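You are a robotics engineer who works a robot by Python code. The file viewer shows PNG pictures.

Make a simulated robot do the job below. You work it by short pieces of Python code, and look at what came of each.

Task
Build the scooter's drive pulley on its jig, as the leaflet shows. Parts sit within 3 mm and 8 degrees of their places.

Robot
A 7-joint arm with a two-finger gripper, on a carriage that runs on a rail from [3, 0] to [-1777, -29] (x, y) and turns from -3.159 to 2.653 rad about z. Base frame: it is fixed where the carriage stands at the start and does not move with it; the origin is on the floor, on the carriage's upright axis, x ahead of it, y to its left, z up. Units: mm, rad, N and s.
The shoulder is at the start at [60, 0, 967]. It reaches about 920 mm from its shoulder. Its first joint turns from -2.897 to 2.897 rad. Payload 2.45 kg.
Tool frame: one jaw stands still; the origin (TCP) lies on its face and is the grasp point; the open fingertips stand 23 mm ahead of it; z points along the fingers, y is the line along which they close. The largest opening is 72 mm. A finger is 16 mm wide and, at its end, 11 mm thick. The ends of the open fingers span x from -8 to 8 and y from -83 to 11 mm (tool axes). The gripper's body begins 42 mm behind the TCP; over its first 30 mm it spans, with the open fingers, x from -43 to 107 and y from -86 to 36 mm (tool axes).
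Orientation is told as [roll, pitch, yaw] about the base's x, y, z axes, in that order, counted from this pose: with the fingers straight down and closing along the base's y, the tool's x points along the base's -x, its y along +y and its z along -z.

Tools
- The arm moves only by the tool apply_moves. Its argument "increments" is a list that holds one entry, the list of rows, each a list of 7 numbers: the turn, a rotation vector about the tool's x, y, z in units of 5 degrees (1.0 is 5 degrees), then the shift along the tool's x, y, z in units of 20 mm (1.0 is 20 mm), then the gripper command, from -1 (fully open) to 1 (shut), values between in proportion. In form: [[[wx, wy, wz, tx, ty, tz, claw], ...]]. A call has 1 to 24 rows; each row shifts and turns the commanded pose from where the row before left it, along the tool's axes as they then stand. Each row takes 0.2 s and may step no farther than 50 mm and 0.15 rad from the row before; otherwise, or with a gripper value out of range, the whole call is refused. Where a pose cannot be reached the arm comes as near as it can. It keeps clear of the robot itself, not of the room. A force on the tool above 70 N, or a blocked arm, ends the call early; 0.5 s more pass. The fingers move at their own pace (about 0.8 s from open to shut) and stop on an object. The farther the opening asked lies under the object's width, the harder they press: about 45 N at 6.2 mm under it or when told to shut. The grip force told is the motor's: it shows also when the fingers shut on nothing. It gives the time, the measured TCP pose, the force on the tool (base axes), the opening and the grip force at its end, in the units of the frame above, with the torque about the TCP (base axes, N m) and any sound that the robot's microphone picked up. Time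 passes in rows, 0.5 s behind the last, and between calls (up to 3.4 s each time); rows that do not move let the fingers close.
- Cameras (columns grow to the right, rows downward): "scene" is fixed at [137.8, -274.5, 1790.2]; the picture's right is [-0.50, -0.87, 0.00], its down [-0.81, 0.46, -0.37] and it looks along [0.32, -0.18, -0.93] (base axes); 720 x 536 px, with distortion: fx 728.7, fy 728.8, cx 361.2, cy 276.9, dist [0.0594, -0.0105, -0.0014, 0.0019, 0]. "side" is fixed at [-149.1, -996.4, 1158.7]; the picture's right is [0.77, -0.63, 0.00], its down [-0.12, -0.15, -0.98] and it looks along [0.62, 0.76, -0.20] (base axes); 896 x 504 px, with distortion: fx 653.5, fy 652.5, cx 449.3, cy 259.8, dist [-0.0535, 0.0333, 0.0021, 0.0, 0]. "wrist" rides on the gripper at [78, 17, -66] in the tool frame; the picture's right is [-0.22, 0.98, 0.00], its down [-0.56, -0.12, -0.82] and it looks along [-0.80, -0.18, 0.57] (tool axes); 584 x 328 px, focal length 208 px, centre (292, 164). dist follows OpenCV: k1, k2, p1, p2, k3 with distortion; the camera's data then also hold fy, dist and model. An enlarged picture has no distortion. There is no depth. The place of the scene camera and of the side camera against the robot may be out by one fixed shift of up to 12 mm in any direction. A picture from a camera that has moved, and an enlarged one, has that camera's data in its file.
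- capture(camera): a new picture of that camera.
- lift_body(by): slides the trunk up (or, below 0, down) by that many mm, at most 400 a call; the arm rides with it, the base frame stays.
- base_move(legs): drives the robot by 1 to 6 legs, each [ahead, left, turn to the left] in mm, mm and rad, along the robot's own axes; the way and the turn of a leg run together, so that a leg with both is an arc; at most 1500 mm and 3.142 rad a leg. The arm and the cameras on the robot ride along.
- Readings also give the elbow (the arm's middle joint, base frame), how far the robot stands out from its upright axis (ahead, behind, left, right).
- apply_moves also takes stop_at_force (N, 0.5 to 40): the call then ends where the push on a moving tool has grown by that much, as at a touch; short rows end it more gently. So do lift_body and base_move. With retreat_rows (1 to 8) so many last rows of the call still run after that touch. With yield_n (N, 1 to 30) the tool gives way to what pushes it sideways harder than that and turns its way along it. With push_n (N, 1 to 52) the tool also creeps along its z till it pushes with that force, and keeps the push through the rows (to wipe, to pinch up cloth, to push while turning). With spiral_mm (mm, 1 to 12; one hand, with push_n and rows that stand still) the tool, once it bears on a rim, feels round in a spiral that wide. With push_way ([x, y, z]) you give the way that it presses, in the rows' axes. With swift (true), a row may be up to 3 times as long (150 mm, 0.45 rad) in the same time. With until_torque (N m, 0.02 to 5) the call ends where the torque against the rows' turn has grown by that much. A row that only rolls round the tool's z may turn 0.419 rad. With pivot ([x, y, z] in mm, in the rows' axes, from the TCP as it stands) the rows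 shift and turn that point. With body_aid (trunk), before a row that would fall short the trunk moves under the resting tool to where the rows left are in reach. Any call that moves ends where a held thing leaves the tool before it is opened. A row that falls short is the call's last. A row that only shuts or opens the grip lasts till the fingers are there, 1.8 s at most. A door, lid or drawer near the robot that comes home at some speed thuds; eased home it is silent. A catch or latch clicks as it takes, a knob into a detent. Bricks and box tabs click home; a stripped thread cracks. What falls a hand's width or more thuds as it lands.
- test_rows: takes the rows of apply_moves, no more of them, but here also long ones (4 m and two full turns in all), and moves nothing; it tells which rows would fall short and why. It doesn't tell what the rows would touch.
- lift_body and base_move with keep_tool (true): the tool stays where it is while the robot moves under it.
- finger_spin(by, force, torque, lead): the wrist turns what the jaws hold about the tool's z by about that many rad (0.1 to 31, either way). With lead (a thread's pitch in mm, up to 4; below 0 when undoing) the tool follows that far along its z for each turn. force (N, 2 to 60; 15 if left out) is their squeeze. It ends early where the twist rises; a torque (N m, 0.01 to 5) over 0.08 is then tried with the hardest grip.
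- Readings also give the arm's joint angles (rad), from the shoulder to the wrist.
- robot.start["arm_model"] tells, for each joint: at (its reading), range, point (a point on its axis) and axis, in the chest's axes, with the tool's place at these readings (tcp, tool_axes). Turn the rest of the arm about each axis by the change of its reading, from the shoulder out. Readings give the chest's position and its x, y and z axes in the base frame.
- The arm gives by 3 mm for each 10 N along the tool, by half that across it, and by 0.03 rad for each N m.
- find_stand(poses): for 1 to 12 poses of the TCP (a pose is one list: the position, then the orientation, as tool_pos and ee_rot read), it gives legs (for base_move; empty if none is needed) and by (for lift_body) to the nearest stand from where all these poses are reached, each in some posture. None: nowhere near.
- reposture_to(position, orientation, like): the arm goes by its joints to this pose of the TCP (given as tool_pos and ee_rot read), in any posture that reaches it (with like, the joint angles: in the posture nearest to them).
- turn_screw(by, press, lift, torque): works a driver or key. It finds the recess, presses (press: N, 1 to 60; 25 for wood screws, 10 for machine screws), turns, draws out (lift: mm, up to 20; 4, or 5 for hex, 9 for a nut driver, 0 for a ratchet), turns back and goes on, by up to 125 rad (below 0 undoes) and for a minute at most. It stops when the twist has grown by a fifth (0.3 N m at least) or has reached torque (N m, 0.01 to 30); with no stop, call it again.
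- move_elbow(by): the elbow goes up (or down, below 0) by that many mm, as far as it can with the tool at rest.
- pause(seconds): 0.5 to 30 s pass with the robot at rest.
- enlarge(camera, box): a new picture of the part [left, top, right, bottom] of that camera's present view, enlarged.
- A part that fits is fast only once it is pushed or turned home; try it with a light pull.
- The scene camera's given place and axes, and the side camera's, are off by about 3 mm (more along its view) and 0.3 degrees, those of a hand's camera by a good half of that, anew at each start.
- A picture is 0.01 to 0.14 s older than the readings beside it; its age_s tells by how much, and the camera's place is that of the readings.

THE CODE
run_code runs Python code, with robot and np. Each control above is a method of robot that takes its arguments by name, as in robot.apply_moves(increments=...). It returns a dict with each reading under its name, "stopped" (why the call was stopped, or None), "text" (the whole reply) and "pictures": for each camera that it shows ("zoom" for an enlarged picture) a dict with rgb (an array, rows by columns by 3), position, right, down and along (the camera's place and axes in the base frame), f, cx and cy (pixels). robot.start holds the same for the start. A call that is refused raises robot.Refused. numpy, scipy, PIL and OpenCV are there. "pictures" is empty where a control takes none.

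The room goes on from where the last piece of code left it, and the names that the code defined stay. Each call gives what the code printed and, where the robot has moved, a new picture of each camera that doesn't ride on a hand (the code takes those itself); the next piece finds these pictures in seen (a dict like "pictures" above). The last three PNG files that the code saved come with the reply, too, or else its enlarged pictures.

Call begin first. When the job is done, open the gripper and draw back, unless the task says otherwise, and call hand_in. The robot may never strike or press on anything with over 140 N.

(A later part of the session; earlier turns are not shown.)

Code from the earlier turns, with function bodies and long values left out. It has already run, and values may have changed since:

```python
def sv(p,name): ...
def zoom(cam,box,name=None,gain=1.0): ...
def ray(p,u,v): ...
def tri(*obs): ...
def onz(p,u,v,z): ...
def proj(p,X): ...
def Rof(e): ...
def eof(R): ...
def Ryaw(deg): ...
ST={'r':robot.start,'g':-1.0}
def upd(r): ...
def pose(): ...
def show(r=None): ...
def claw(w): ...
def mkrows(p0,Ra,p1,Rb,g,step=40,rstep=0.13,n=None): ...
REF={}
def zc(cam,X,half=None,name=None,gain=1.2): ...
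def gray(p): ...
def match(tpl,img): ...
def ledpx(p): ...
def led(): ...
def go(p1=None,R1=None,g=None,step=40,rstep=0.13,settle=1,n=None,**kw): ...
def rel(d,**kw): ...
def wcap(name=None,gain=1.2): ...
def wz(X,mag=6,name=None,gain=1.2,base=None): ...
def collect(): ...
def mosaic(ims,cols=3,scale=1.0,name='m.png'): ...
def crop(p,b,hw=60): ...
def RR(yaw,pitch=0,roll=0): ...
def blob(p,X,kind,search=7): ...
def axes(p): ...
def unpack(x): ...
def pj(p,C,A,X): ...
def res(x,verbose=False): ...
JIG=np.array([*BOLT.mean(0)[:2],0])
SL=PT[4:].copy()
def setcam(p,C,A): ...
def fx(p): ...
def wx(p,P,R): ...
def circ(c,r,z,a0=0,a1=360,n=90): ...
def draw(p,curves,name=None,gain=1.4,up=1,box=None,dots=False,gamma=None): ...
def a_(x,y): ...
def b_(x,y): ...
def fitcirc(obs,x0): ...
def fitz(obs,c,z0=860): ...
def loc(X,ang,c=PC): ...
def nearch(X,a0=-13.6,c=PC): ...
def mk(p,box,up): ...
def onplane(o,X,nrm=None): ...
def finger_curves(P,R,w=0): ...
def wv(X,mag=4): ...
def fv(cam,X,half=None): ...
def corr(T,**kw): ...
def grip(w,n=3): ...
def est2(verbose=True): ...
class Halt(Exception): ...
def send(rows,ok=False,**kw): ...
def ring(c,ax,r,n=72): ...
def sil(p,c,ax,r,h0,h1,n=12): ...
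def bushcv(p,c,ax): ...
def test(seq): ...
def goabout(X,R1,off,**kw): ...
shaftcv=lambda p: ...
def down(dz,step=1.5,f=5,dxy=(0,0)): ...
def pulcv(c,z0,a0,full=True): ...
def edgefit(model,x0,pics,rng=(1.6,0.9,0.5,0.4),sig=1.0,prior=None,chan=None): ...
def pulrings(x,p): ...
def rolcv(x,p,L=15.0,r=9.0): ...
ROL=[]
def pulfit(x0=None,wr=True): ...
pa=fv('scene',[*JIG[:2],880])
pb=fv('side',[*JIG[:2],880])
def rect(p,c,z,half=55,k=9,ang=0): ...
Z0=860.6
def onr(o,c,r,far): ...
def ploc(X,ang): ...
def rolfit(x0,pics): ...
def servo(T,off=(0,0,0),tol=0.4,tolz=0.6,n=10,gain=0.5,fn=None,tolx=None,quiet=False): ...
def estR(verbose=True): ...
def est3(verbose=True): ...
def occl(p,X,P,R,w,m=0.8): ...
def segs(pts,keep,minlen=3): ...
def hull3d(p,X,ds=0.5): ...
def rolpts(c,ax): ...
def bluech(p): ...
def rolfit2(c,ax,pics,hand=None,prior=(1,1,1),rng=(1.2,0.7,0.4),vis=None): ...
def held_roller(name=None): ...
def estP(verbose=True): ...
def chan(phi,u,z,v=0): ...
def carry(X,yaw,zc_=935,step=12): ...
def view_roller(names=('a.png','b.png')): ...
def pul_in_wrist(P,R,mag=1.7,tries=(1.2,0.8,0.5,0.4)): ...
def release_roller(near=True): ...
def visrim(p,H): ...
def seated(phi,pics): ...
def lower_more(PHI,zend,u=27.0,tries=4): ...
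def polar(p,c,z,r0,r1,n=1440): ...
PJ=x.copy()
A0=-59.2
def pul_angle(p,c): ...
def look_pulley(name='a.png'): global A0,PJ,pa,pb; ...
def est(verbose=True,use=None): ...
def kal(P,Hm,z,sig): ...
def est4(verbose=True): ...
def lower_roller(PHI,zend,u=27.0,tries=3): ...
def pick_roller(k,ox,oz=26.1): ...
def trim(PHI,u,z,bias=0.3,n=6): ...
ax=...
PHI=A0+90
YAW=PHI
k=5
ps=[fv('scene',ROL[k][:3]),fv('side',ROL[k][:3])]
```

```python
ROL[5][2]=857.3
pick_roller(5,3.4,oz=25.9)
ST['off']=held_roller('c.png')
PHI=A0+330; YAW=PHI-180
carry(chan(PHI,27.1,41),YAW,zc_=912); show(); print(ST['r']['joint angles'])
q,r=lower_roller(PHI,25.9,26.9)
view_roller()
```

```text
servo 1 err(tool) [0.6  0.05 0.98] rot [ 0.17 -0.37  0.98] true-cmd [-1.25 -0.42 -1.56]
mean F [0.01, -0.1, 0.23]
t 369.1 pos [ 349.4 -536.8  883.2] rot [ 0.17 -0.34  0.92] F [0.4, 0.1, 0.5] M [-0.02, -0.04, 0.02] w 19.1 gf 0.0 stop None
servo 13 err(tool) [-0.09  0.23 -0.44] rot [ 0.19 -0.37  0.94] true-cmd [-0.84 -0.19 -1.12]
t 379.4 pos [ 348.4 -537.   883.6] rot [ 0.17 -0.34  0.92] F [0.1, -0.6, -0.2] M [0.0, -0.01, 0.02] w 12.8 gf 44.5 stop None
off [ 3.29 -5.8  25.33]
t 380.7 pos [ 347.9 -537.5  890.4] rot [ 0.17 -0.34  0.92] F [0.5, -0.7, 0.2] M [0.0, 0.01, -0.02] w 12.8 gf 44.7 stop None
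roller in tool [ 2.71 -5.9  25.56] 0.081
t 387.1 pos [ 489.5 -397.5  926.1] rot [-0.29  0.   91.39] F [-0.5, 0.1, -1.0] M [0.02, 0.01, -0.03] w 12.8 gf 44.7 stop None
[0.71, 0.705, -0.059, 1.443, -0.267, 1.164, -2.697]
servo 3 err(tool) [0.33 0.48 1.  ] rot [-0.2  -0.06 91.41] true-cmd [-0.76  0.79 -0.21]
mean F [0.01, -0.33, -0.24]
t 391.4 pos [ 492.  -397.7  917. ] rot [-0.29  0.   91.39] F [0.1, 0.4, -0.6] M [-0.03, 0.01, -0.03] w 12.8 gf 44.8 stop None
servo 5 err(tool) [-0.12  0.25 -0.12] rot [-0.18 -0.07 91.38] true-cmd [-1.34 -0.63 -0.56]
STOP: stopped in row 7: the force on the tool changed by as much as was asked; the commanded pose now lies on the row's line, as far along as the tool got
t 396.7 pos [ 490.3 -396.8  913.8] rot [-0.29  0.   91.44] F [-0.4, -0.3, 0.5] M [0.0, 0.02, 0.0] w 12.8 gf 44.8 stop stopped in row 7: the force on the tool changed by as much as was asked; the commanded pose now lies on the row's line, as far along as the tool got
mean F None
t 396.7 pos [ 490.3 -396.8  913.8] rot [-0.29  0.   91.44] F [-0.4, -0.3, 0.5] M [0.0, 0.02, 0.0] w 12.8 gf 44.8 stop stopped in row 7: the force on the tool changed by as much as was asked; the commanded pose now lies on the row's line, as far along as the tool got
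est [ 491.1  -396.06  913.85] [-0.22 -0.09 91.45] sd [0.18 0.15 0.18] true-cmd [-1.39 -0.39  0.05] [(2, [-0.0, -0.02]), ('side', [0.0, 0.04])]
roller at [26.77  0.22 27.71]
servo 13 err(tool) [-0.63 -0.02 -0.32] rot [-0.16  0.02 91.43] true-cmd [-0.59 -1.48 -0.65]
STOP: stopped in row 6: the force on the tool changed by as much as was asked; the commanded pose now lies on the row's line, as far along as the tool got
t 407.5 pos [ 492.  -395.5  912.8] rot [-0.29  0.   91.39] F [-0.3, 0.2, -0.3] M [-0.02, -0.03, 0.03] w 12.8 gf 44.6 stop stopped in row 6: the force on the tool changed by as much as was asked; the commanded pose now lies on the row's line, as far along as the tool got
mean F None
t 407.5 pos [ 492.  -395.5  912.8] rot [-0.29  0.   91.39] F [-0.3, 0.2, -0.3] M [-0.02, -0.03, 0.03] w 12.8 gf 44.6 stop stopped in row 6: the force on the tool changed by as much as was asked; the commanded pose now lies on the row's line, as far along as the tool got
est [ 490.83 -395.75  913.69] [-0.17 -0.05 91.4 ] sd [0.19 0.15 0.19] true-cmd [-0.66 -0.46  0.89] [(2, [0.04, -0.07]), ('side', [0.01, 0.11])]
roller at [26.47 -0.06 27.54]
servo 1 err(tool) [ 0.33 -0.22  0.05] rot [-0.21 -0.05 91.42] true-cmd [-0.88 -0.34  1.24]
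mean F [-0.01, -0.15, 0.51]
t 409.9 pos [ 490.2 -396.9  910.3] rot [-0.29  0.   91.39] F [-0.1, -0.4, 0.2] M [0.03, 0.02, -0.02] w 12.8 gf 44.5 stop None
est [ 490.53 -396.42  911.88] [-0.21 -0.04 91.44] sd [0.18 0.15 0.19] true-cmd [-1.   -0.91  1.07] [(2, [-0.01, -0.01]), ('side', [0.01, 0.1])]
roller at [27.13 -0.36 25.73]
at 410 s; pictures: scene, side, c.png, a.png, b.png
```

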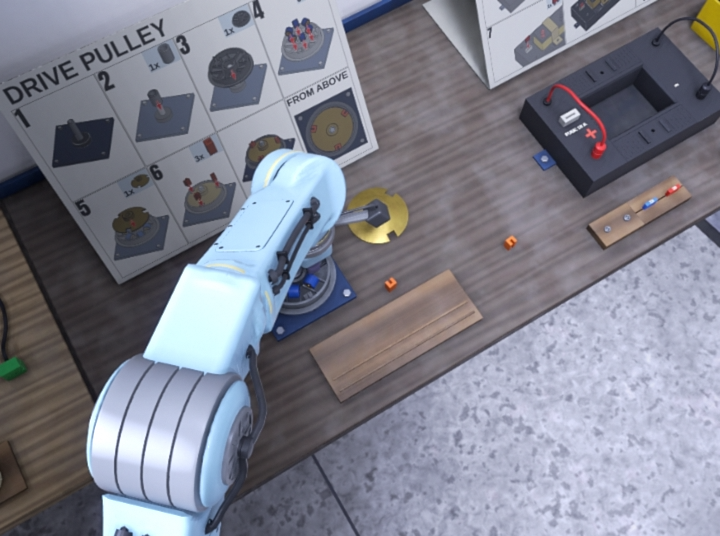

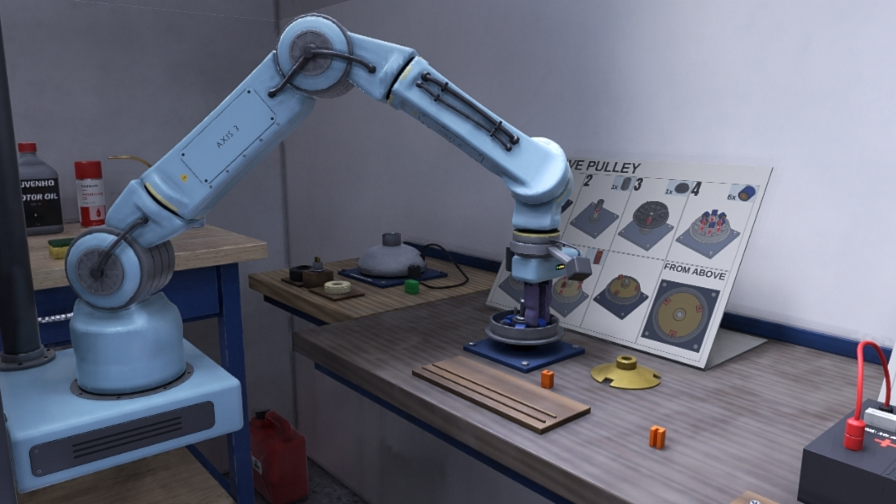

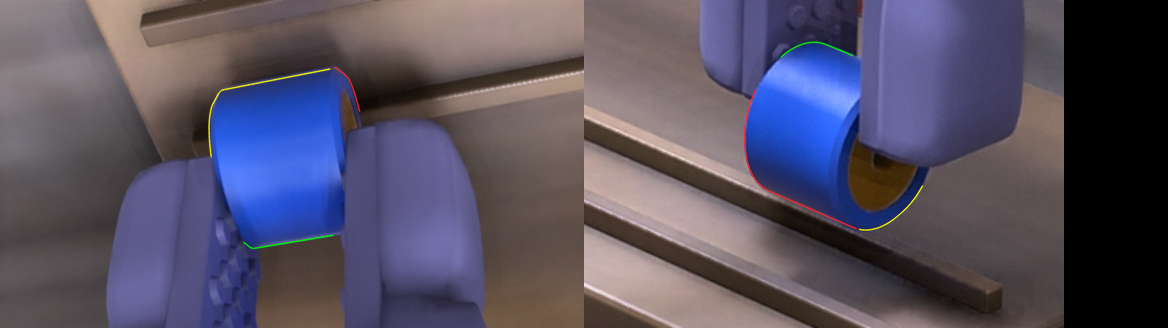

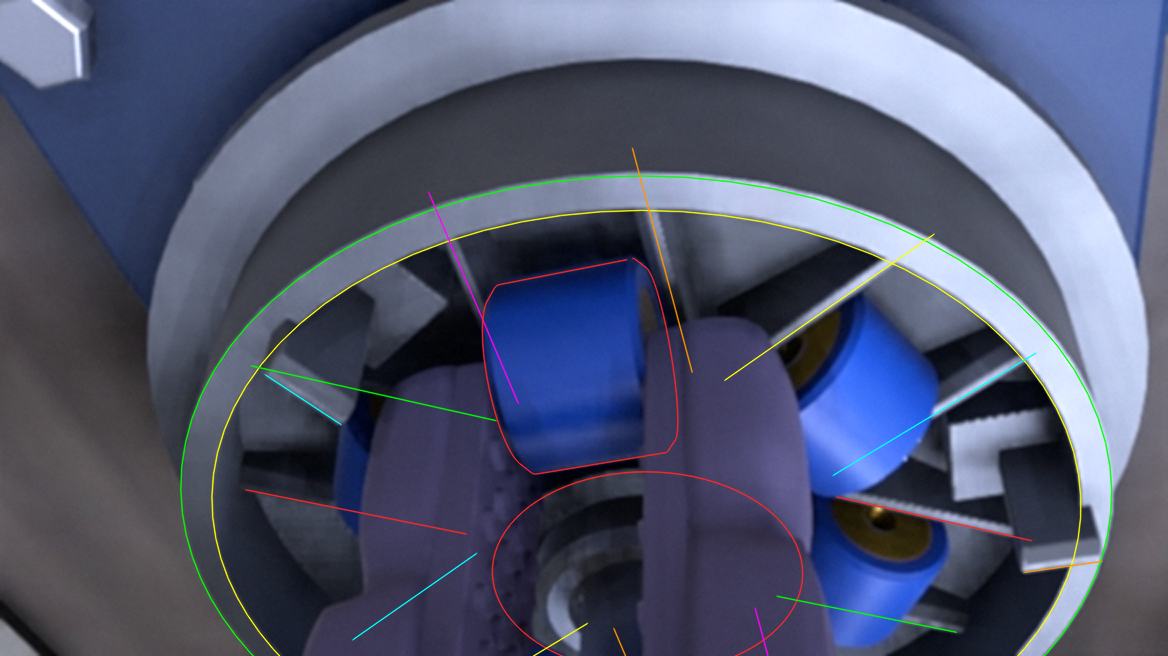

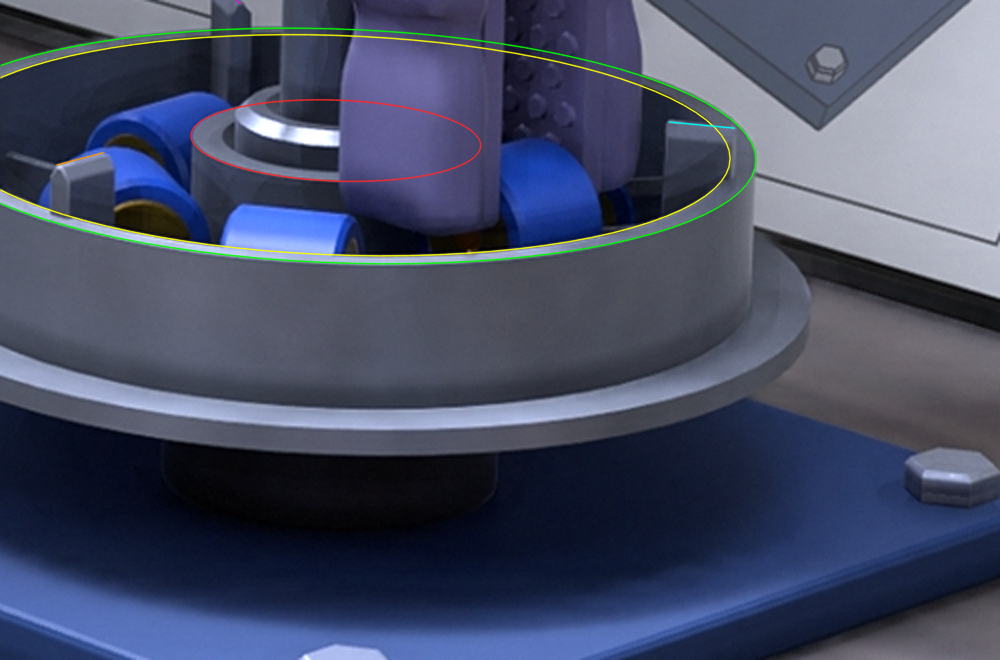

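```python
trim(PHI,27.0,26.6,bias=0.4,n=6)
release_roller(near=True)
rel([0,0,45],step=15); go([345,-245,975],0.9,step=30)
look_pulley('c.png')
print([seated(A0+a,[pa,pb]) for a in (30,90,150,210,270,330)])
PLs=fv('scene',[529.5,-522.6,855]); PLd=fv('side',[529.5,-522.6,855])
draw(PLs,[],'a.png',1.0,2.4,box=[140,50,580,490]); draw(PLd,[],'b.png',1.1,2.4,box=[200,130,700,380])
```

```text
trim [27.13 -0.37 25.74] [-0.14  0.03 -0.86]
trim [26.9  -0.85 26.7 ] [ 0.1  -0.45  0.1 ]
trim [26.96 -0.77 26.71] [ 0.04 -0.37  0.11]
t 412.5 pos [ 489.6 -396.   912.2] rot [-0.29  0.   91.39] F [-0.3, 0.0, 0.3] M [0.0, -0.03, 0.01] w 17.7 gf 0.1 stop None
pulley [ 495.71 -371.4   860.59] 0.078 angle -58.64
[(array([25.62, -0.74, 20.33]), 0.074), (array([25.8 ,  0.33, 19.85]), 0.036), (array([26.05,  0.72, 20.31]), 0.055), (array([26.24,  0.17, 20.34]), 0.057), (array([26.12,  0.11, 20.17]), 0.047), (array([25.77, -0.32, 20.13]), 0.054)]
at 419 s; pictures: scene, side, c.png, a.png, b.png
```

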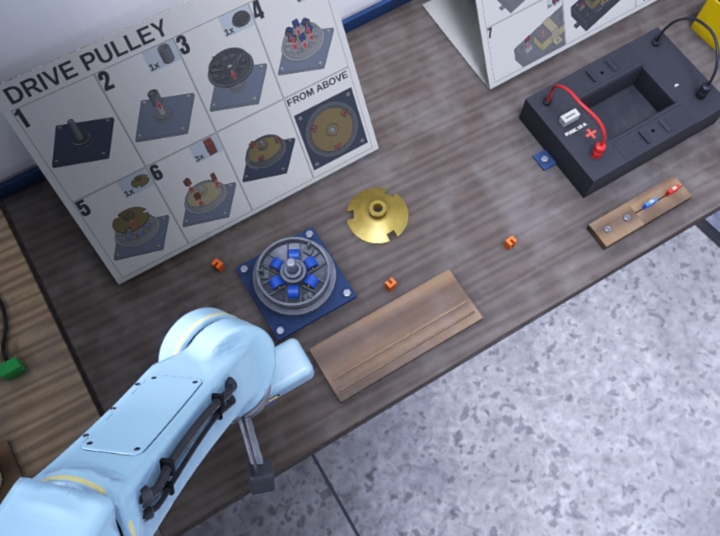

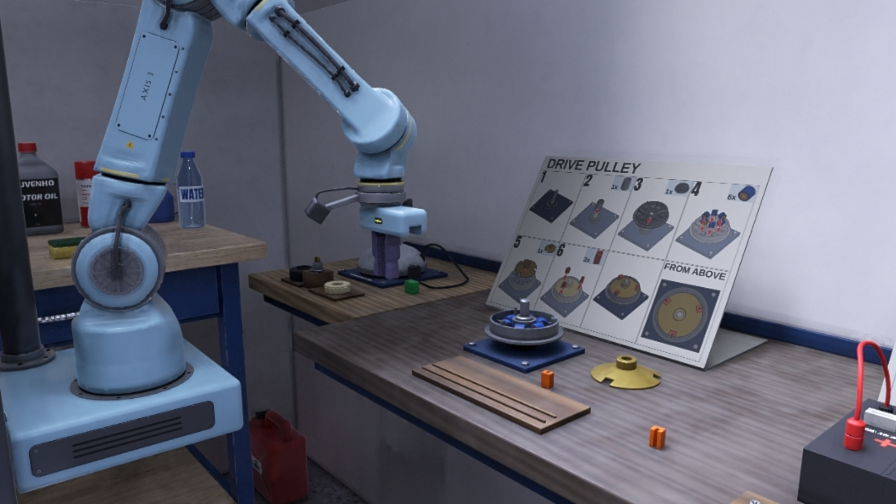

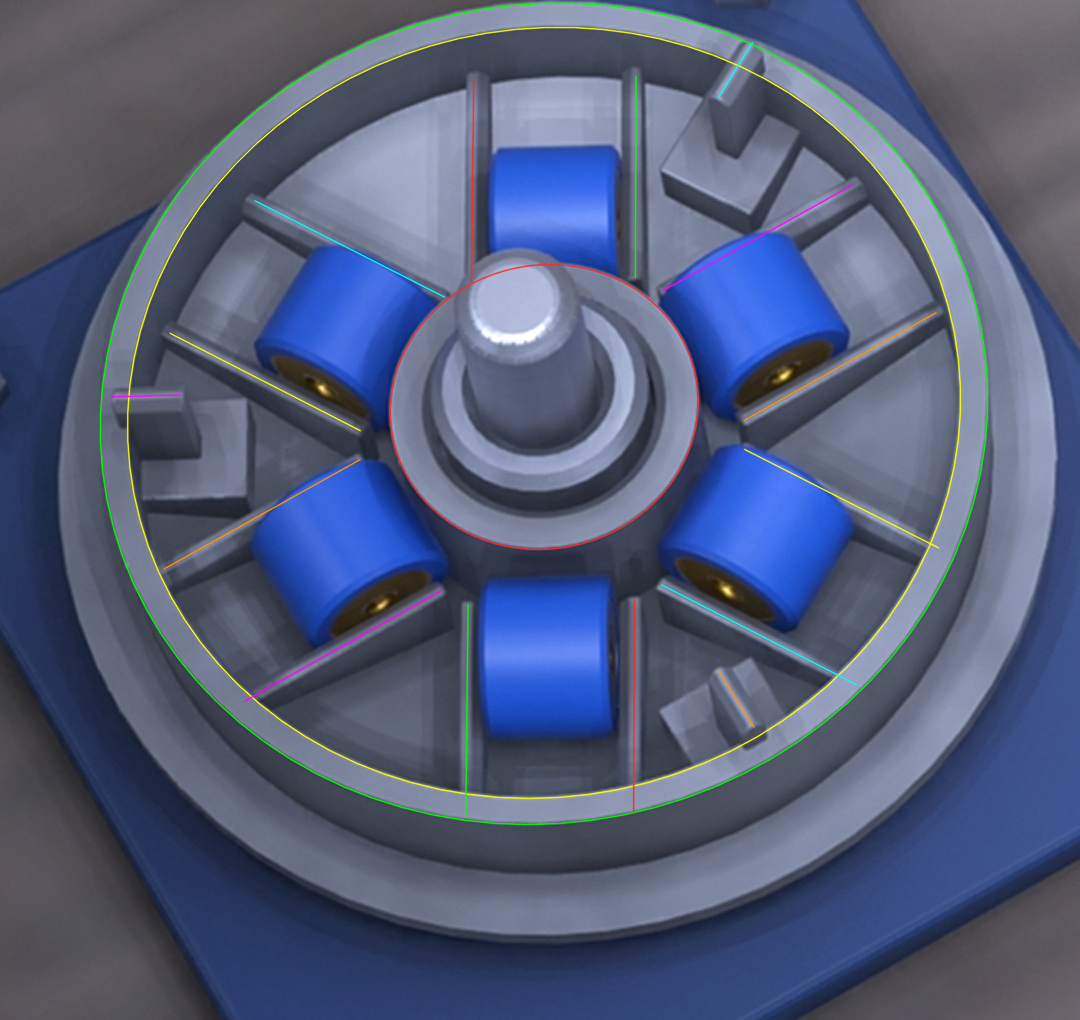

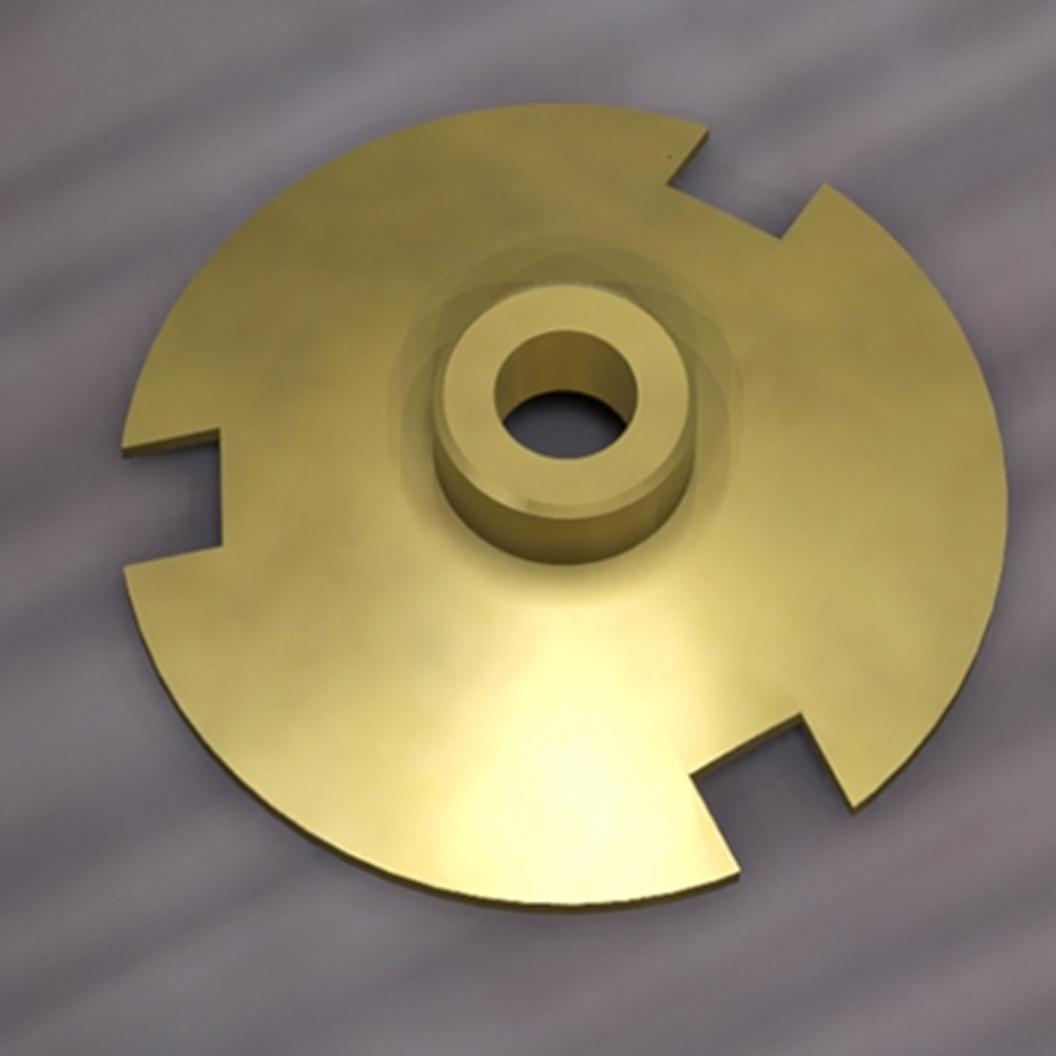

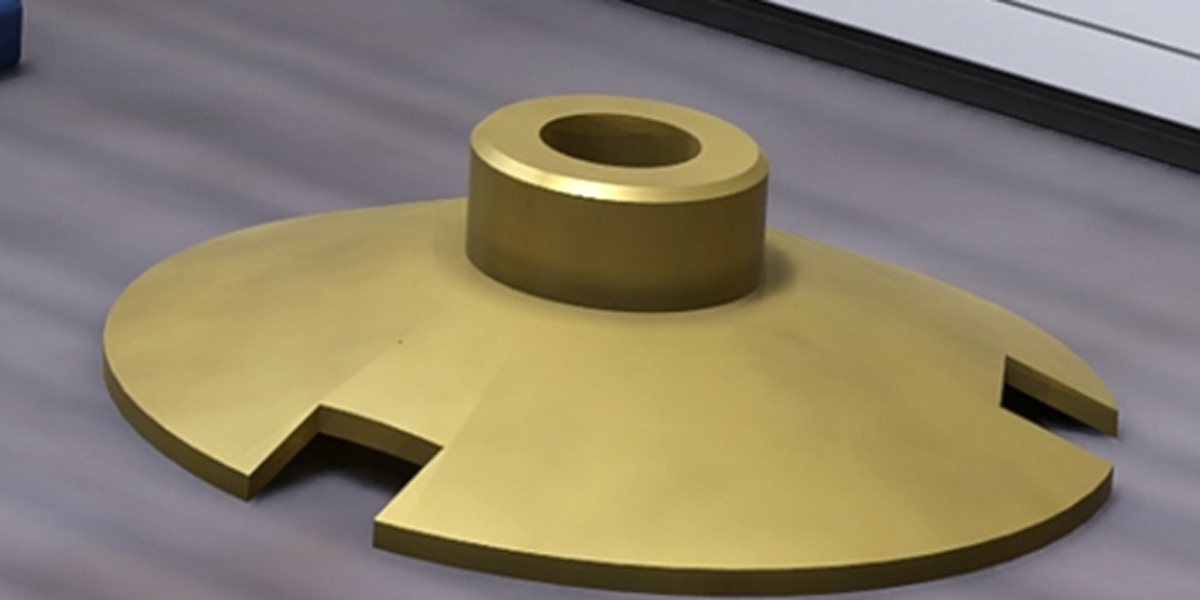

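```python
a=mk(PLs,[140,50],2.4); b=mk(PLd,[200,130],2.4)
print('rim',fitcirc([a(560,103),a(1007,500),a(570,905),a(250,776),a(123,446),a(826,183),b(104,345),b(740,569),b(249,476),b(374,519),b(1113,464)],[529.5,-522.6,843,44]))
print('bore',fitcirc([a(495,393),a(638,393),a(566,330),a(566,460),b(540,134),b(701,146),b(620,114),b(620,166)],[529.5,-522.6,866,7]))
print('hub',fitcirc([a(435,410),a(697,410),a(566,520),b(470,147),b(769,166),b(640,203)],[529.5,-522.6,865,13]))
print('hub foot',fitcirc([a(566,564),a(436,450),a(694,450),b(467,248),b(764,272),b(640,312)],[529.5,-522.6,855,13]))
cs=[tri(a(691,775),b(320,405)),tri(a(801,713),b(443,447)),tri(a(739,871),b(249,476)),tri(a(854,806),b(374,519)),tri(a(667,184),b(1007,355)),tri(a(708,128),b(1117,410)),tri(a(826,183),b(1113,464))]
for c_ in cs: print(c_)
print('bottom',onplane(b(374,545),cs[3][0]))
ims=[]
for j,nm in enumerate(('s1','s2','s3')):
    for cam in ('scene','side'):
        p=fv(cam,SL[j]); REF[nm][cam]=p; u,v=proj(p,SL[j])[0].round().astype(int); REF[nm][cam+'box']=[u-75,v-75]
        ims.append(draw(p,[],gain=1.1,up=3,box=[u-75,v-75,u+75,v+75]))
mosaic([ims[i] for i in (0,2,4,1,3,5)],3,1,'a.png')
```

```text
rim (array([ 529.66, -522.71,  843.29,   44.33]), np.float64(0.5))
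bore (array([ 529.74, -522.58,  865.72,    7.03]), np.float64(0.15))
hub (array([ 529.72, -522.51,  864.47,   12.96]), np.float64(0.09))
hub foot (array([ 529.85, -522.7 ,  854.3 ,   12.87]), np.float64(0.13))
(array([ 495.53, -516.88,  847.26]), [0.05, 0.05])
(array([ 495.88, -529.75,  847.21]), [0.08, 0.08])
(array([ 485.92, -516.78,  842.98]), [0.12, 0.12])
(array([ 486.1 , -530.11,  843.18]), [0.05, 0.05])
(array([ 552.86, -548.43,  847.5 ]), [0.0, 0.0])
(array([ 558.08, -556.52,  843.48]), [0.01, 0.01])
(array([ 546.66, -563.57,  843.44]), [0.02, 0.02])
bottom [ 486.19 -530.24  840.83]
at 419 s; pictures: a.png
```

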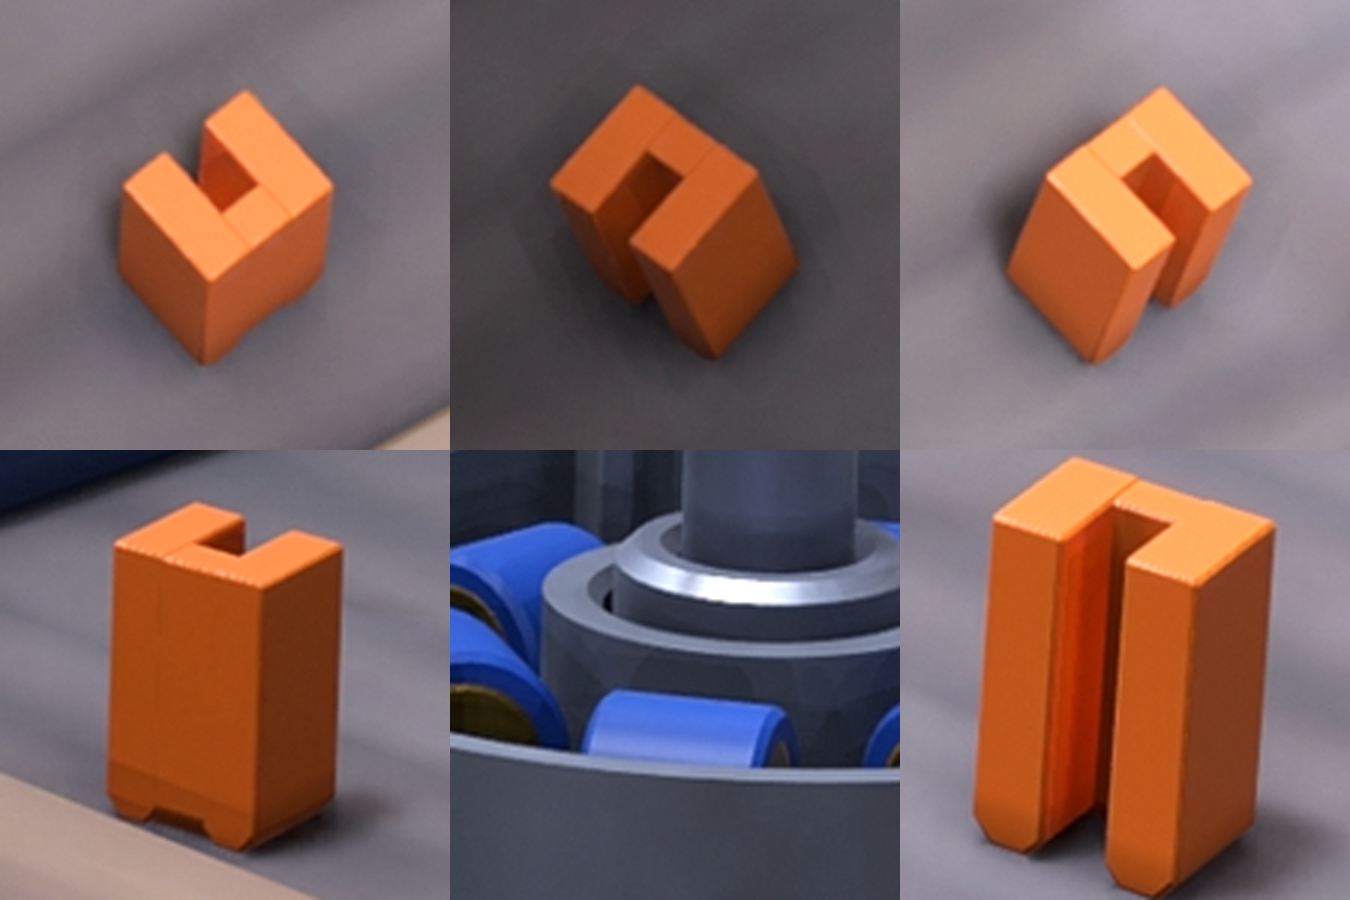

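```python
picks={'s1':dict(back=[(210,283),(334,187)],front=[(124,187),(246,89)],slot=[(165,152),(204,122)],slotb=[(222,213),(259,185)]),
's2':dict(back=[(640-450,84),(757-450,171)],front=[(550-450,184),(669-450,273)],slot=[(592-450,213),(630-450,242)],slotb=[(648-450,150),(685-450,177)]),
's3':dict(back=[(1047-900,176),(1161-900,85)],front=[(1134-900,271),(1252-900,181)],slot=[(1174-900,241),(1212-900,212)],slotb=[(1122-900,180),(1157-900,152)])}
SLP=[]
for nm,d in picks.items():
    a=mk(REF[nm]['scene'],REF[nm]['scenebox'],3); X={k:np.array([onz(*a(*q),860.6) for q in v]) for k,v in d.items()}
    c=(X['back'].mean(0)+X['front'].mean(0))/2; u=X['front'].mean(0)-X['back'].mean(0); v=(X['back'][1]-X['back'][0]+X['front'][1]-X['front'][0])/2
    a1=np.degrees(np.arctan2(u[1],u[0])); a2=np.degrees(np.arctan2(v[1],v[0])); a2=a2+90 if abs((a2+90-a1+180)%360-180)<45 else a2-90; a2=a1+((a2-a1+180)%360-180)
    print(nm,c,'depth',np.linalg.norm(u).round(2),'width',np.linalg.norm(v).round(2),'slot',np.linalg.norm(X['slot'][0]-X['slot'][1]).round(2),np.linalg.norm(X['slotb'][0]-X['slotb'][1]).round(2),'slot depth',np.linalg.norm(X['slot'].mean(0)-X['slotb'].mean(0)).round(2),'dir',round(a1,1),round(a2,1))
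    SLP.append([*c[:2],(a1+a2)/2])
def platecv(x,p=None,hub=True):
    """x: centre x,y, z of the rim's underside, angle of a notch"""
    out=[]; zr=x[2]+2.5; h=6.6; al=np.degrees(np.arcsin(h/44.35))
    for k in range(3):
        a=x[3]+120*k; t=np.radians(a); u=np.array([np.cos(t),np.sin(t),0]); v=np.array([-u[1],u[0],0]); c=np.array([x[0],x[1],0]); ez=np.array([0,0,1.])
        out.append(circ(x,44.35,zr,a+al+1,a+120-al-1,40))
        for s in (1,-1): out.append(np.array([c+u*r+s*h*v+ez*(zr+(44.35-np.hypot(r,h))*0.425) for r in np.linspace(34.8,43.2,14)]))
        out.append(np.array([c+u*34+w*v+ez*(zr+(44.35-np.hypot(34,w))*0.425) for w in np.linspace(-5.8,5.8,12)]))
    if hub: out.append(circ(x,7.03,x[2]+25,n=50))
    return out
def yelch(p):
    a=p['rgb'].astype(float)+10; return np.stack([np.log((a[...,0]+a[...,1])/2/a[...,2]),0.5*np.log(a.mean(2))],-1)
PL,e=edgefit(platecv,[529.7,-522.6,840.7,181.1],[PLs],rng=(0.8,0.5,0.3),prior=[1,1,0.01,2],chan=yelch); print(PL,e)
draw(PLs,platecv(PL),'a.png',1.0,2.4,box=[140,50,580,490])
```

```text
s1 [ 425.1  -481.41  860.6 ] depth 10.17 width 12.25 slot 3.85 3.62 slot depth 6.53 dir 9.1 9.6
s2 [ 570.03 -289.81  860.6 ] depth 10.36 width 11.98 slot 3.89 3.73 slot depth 6.52 dir 113.3 112.4
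s3 [ 394.58 -657.73  860.6 ] depth 10.23 width 12.22 slot 3.96 3.73 slot depth 6.34 dir -172.6 -171.4
[ 529.83 -522.49  840.7   181.13] 0.08023330928954192
at 419 s; pictures: a.png
```

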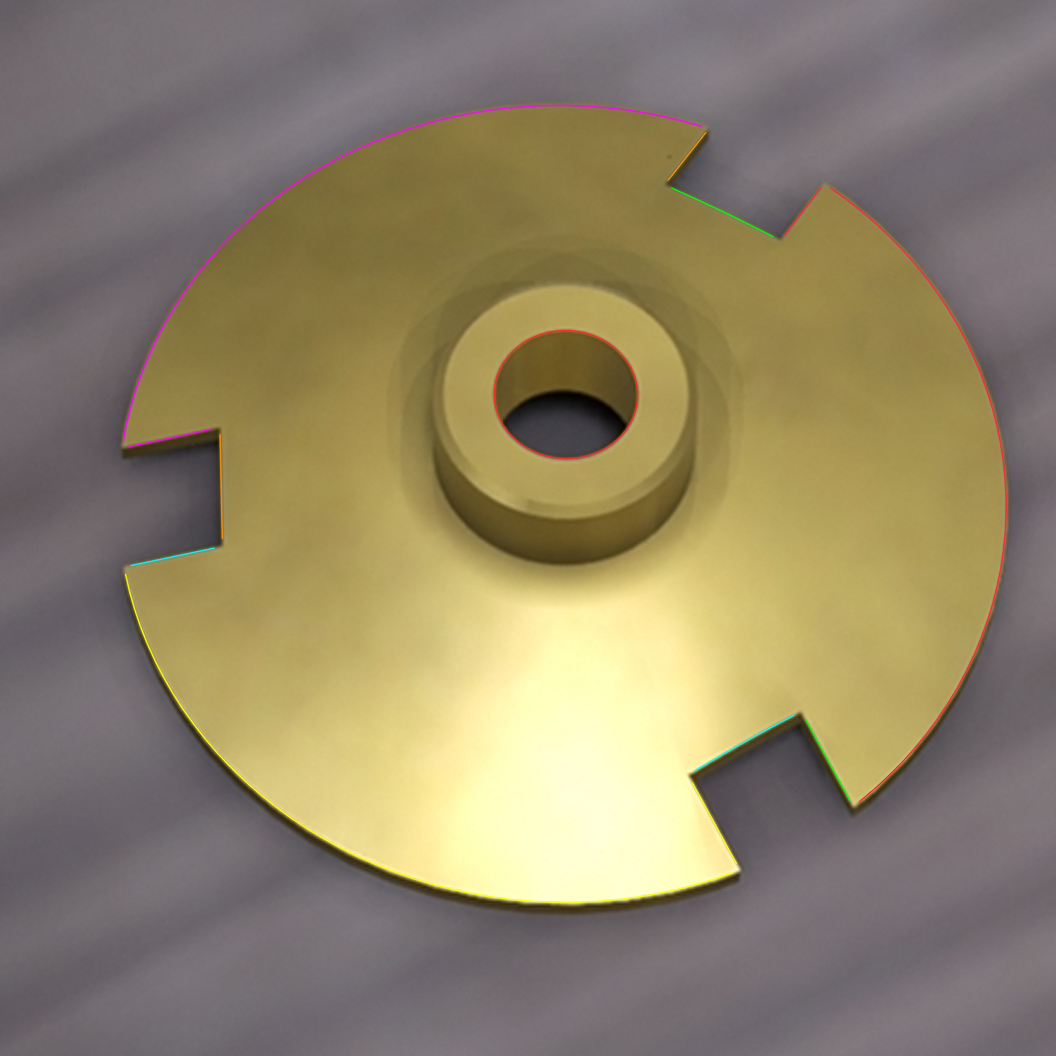

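```python
R=Ryaw(0.9)
T=np.array([PJ[0]-49-8-5,PJ[1]-0.9+3,903])
go(T+[0,0,50],R,g=claw(0.0),step=25); go(T+[0,0,15],step=10); down(15,step=2,f=4)
P,R=est2()
def pul_now():
    ps=[fv('side',[*JIG[:2],880]),fv('scene',[*JIG[:2],880])]
    def m(x,p):
        if p is ps[0]: return [circ(x[:2],49,Z0+30,200,410),circ(x[:2],17,Z0+30,130,320,40)]+sil(p,np.array([*x[:2],Z0]),[0,0,1],48.95,15,28)[:2]
        return [circ(x[:2],49,Z0+30,-110,10,50),circ(x[:2],46,Z0+30,-110,10,50)]
    x,e=edgefit(m,PJ[:2],ps,rng=(1.0,0.6,0.4),prior=[1,1]); return x,e,ps,m
x,e,ps,m=pul_now(); print(x,e,PJ)
mosaic([draw(p,m(x,p)) for p in ps],2,0.9,'a.png')
```

```text
mean F [-0.17, 0.0, -0.23]
t 424.2 pos [ 433.9 -369.7  903.1] rot [ 0.   -0.06  0.57] F [0.3, 0.9, 0.8] M [0.03, -0.03, 0.03] w 0.0 gf 34.6 stop None
est [ 433.8  -369.    903.36] [-0.01  0.01  0.55] sd [0.13 0.1  0.15] true-cmd [0.09 0.3  0.36] [(0, [-0.17, -0.0]), (1, [0.13, -0.09]), ('side', [0.06, 0.22])]
[ 495.65 -371.48] 0.050977172370572324 [ 495.71 -371.4   860.59]
at 424 s; pictures: scene, side, a.png
```

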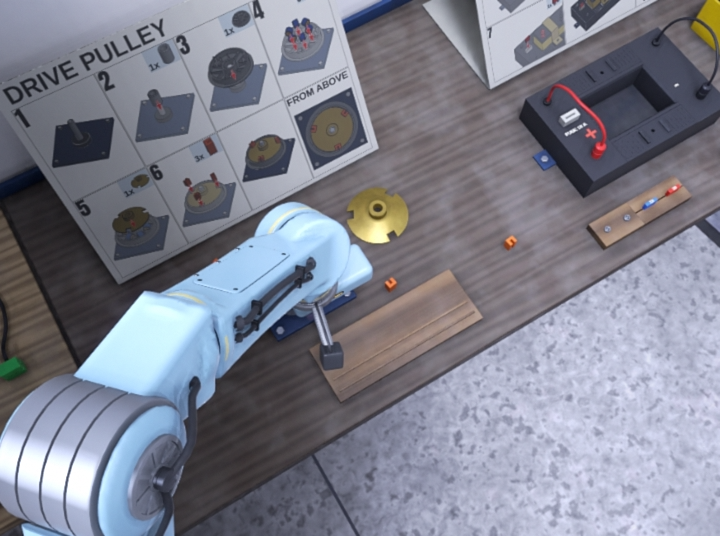

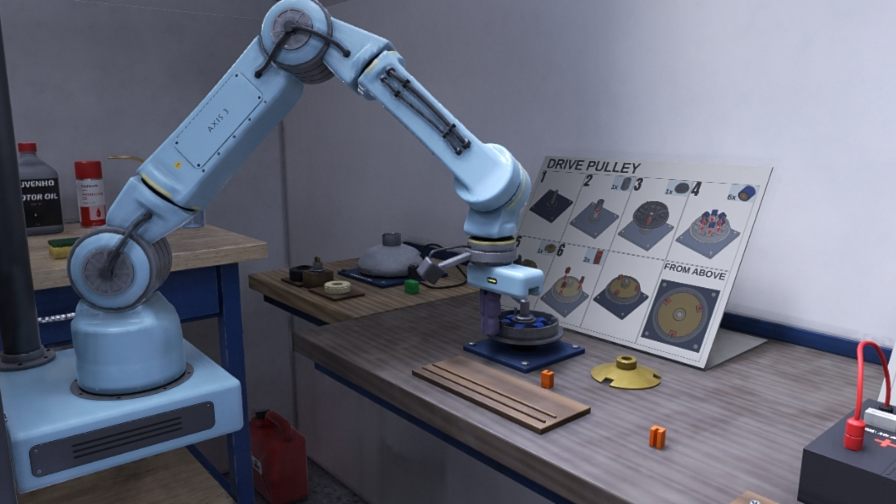

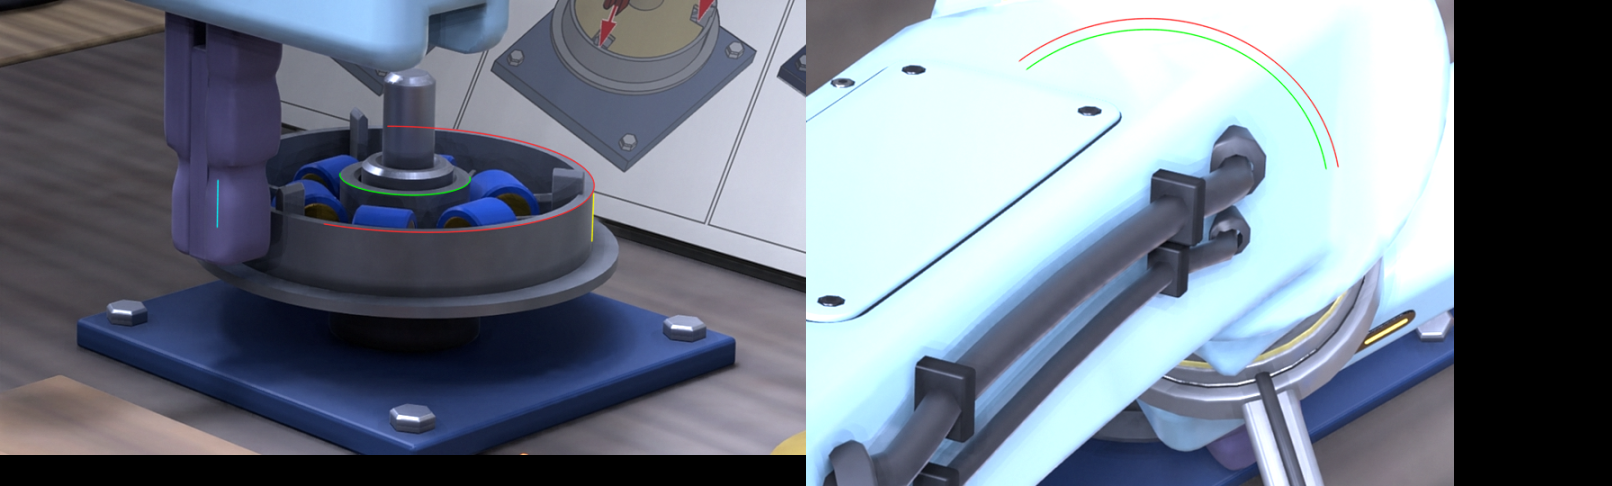

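```python
def pul_now():
    p=fv('side',[*JIG[:2],880])
    def m(x,p): return [circ(x[:2],49,Z0+30,215,410),circ(x[:2],17,Z0+30,130,320,40),[s for s in sil(p,np.array([*x[:2],Z0]),[0,0,1],48.95,15,28) if s[0,0]>x[0]][0]]
    return edgefit(m,PJ[:2],[p],rng=(1.2,0.6,0.4),prior=[1,1])
x0,e=pul_now(); print(x0)
rel([3.2,-1.0,0],step=0.8,settle=2,stop_at_force=4)
for i in range(14):
    P,R=est2(False); x,e=pul_now(); d=x-x0; lat=d@np.array([0.695,-0.719]); print(i,P,d,round(lat/0.695,2),ST['r']['mean force'])
    if lat/0.695>0.8: break
    rel([0.35,0,0],settle=2,stop_at_force=4)
rel([-5,0,0],step=2); rel([0,0,30],step=10); go([345,-245,975],0.9,step=30,g=claw(36))
look_pulley('c.png')
```

```text
[ 495.66 -371.46]
0 [ 436.43 -372.01  902.77] [-0.   -0.01] 0.01 [-0.32, 0.31, 0.08]
1 [ 436.52 -371.58  903.45] [-0.01 -0.01] -0.0 [-0.02, -0.3, 0.12]
2 [ 437.22 -370.64  902.26] [-0.   -0.01] 0.0 [-0.06, -0.03, 0.5]
3 [ 437.14 -370.77  903.42] [-0.01 -0.02] 0.01 [-0.26, 0.02, 0.5]
4 [ 437.24 -370.69  902.25] [-0.01 -0.01] 0.0 [0.02, -0.17, -0.15]
5 [ 438.68 -370.27  902.33] [0.02 0.01] 0.01 [0.15, 0.26, 0.11]
6 [ 438.63 -370.37  903.33] [0.02 0.01] 0.01 [-0.72, 0.21, 0.01]
7 [ 438.6  -370.37  903.31] [0.01 0.  ] 0.01 [0.15, -0.03, -0.29]
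8 [ 438.6  -370.36  903.31] [0.01 0.  ] 0.01 [0.1, -0.19, 0.27]
9 [ 439.16 -370.94  903.42] [ 0.47 -0.09] 0.56 [-0.59, -0.24, 0.22]
10 [ 439.25 -370.86  903.43] [ 0.47 -0.09] 0.56 [-1.14, 0.1, 0.08]
11 [ 439.31 -370.81  902.46] [ 0.66 -0.11] 0.78 [0.22, 0.14, 0.14]
12 [ 439.2  -370.88  902.49] [ 0.67 -0.1 ] 0.77 [-0.1, -0.11, -0.24]
13 [ 439.79 -371.4   902.51] [ 1.06 -0.16] 1.22 [-0.8, -0.03, 0.19]
pulley [ 496.75 -371.56  860.61] 0.079 angle -57.7
at 440 s; pictures: scene, side, c.png
```

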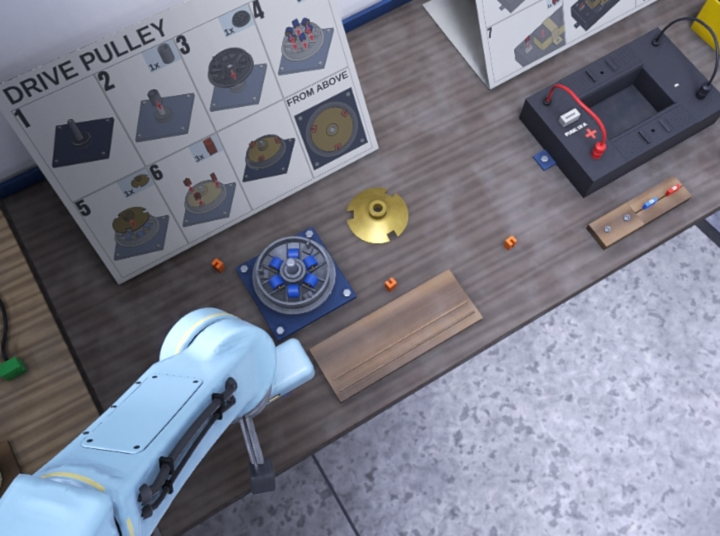

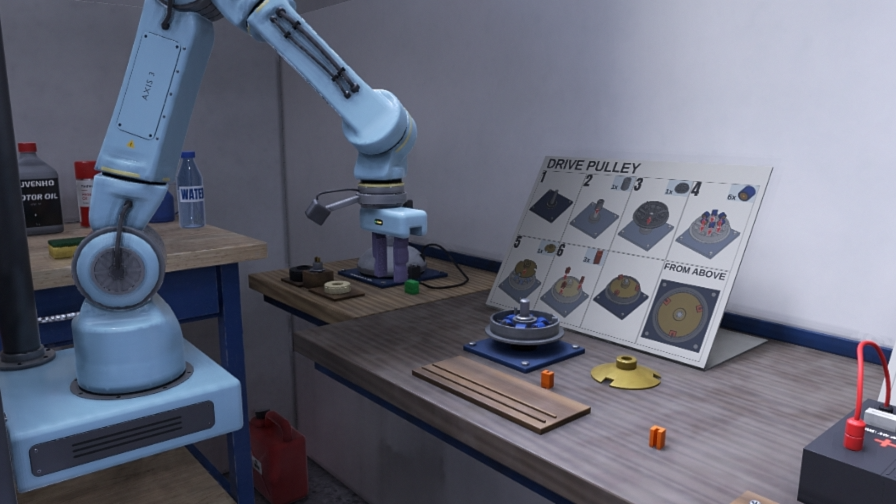

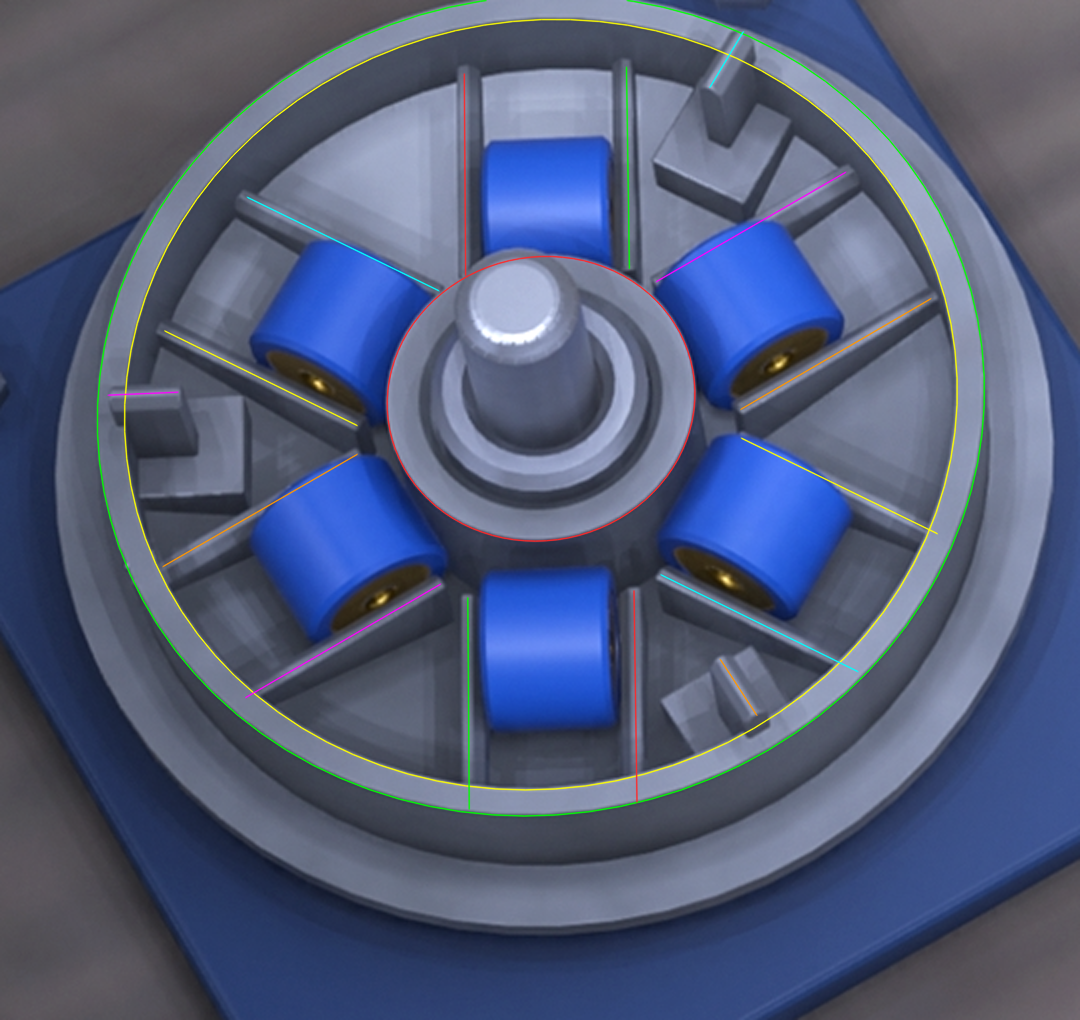

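```python
R=Ryaw(0.9); HUB=np.array([PL[0],PL[1],865.7]); OFFH=np.array([0,-13.8,12.6]); T=HUB-R@OFFH
go([400,-400,975],R,g=claw(36),step=30); go(T+[0,0,70],R,step=30); go(T+[0,0,15],step=10,settle=2)
P,R=servo(HUB+[0,0,13],OFFH,tol=0.6,tolx=0.7,tolz=1.2,fn=est3); est3()
r=down((P+R@OFFH)[2]-HUB[2],step=1.5,f=4); assert not r['stopped']
OFFH[1]=-13.3
P,R=servo(HUB,OFFH,tol=0.5,tolx=0.5,tolz=0.5,fn=est3)
send([[0,0,0,0,0,0,1]]*2); show(); P,R=est3(False)
off=R.T@(HUB-P); off[1]=-12.3; print(off)
rel([0,0,8],step=2,settle=3); show(); print(ST['r']['mean force'])
def plate_fit(x0,pics,hand=None,prior=(1,1,0.5,1.5),rng=(1.0,0.6,0.35),extra=None):
    x0=np.array(x0,float); S={}
    for p in pics:
        cs=platecv(x0,hub=False); keep=[]
        for c in cs:
            k=np.ones(len(c),bool) if hand is None else ~occl(p,c,*hand,m=2.5)
            C=p['position']; d=c-C; t=np.clip(((x0[:2]-C[:2])@d[:,:2].T)/(d[:,:2]**2).sum(1),0,1); Q=C+d*t[:,None]
            k&=~((np.linalg.norm(Q[:,:2]-x0[:2],axis=1)<14.5)&(Q[:,2]<x0[2]+38))
            # far side hidden behind the cone
            rad=c[:,:2]-x0[:2]; rad/=np.linalg.norm(rad,axis=1,keepdims=True); nrm=np.c_[rad*0.425,np.ones(len(c))]
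            k&=(nrm*(-d)).sum(1)/np.linalg.norm(d,axis=1)>0.12
            if extra is not None: k&=extra(p,c)
            keep.append(k)
        S[id(p)]=keep
    def m(x,p):
        out=[]
        for c,k in zip(platecv(x,hub=False),S[id(p)]): out+=segs(c,k)
        return out
    x,e=edgefit(m,x0,pics,rng=rng,prior=prior,chan=yelch); return x,e,m
P,R=est3(); c=P+R@off
p1=wv(c-[0,0,15],2.2); p2=fv('side',c-[0,0,12]); p3=fv('scene',c-[0,0,12])
x,e,m=plate_fit([c[0],c[1],c[2]-25,181.1],[p1,p2],(P,R,ST['r']['gripper_width'])); print(x,e,c)
draw(p1,m(x,p1),'a.png',1.0,2); draw(p2,m(x,p2),'b.png',1.1,2,box=[200,110,700,380])
```

```text
servo 4 err(tool) [-0.48 -0.39  0.3 ] rot [-0.01 -0.06  0.59] true-cmd [-2.83 -2.42  0.6 ]
est [ 529.2  -508.31  891.6 ] [-0.01 -0.06  0.59] sd [0.16 0.13 0.15] true-cmd [-2.83 -2.43  0.6 ] [('scene', [-0.08, 0.09]), ('side', [0.05, -0.0])]
mean F [0.19, -0.15, 0.23]
t 450.3 pos [ 529.9 -508.1  877.3] rot [ 0.   -0.06  0.57] F [1.1, 0.9, 0.2] M [-0.05, 0.06, 0.01] w 35.9 gf 0.1 stop None
servo 2 err(tool) [ 0.48 -0.3   0.2 ] rot [-0.02 -0.07  0.57] true-cmd [-2.62 -2.64  0.6 ]
t 452.7 pos [ 529.5 -508.4  878.5] rot [ 0.06 -0.06  0.57] F [-0.3, -1.3, 1.3] M [0.05, 0.01, -0.02] w 24.8 gf 44.9 stop None
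[  0.38 -12.3   13.02]
t 454.2 pos [ 532.7 -507.6  885. ] rot [ 0.   -0.06  0.57] F [0.4, -0.7, -1.9] M [0.0, -0.01, -0.02] w 24.8 gf 44.7 stop None
[-0.01, 0.22, -1.17]
est [ 531.44 -508.17  886.19] [ 0.04 -0.01  0.55] sd [0.16 0.13 0.16] true-cmd [-1.34 -1.93  0.29] [('scene', [-0.09, -0.04]), ('side', [0.02, 0.06])]
[ 530.87 -520.03  848.39  181.25] 0.07240126269726602 [ 531.18 -520.46  873.16]
at 454 s; pictures: scene, side, a.png, b.png
```

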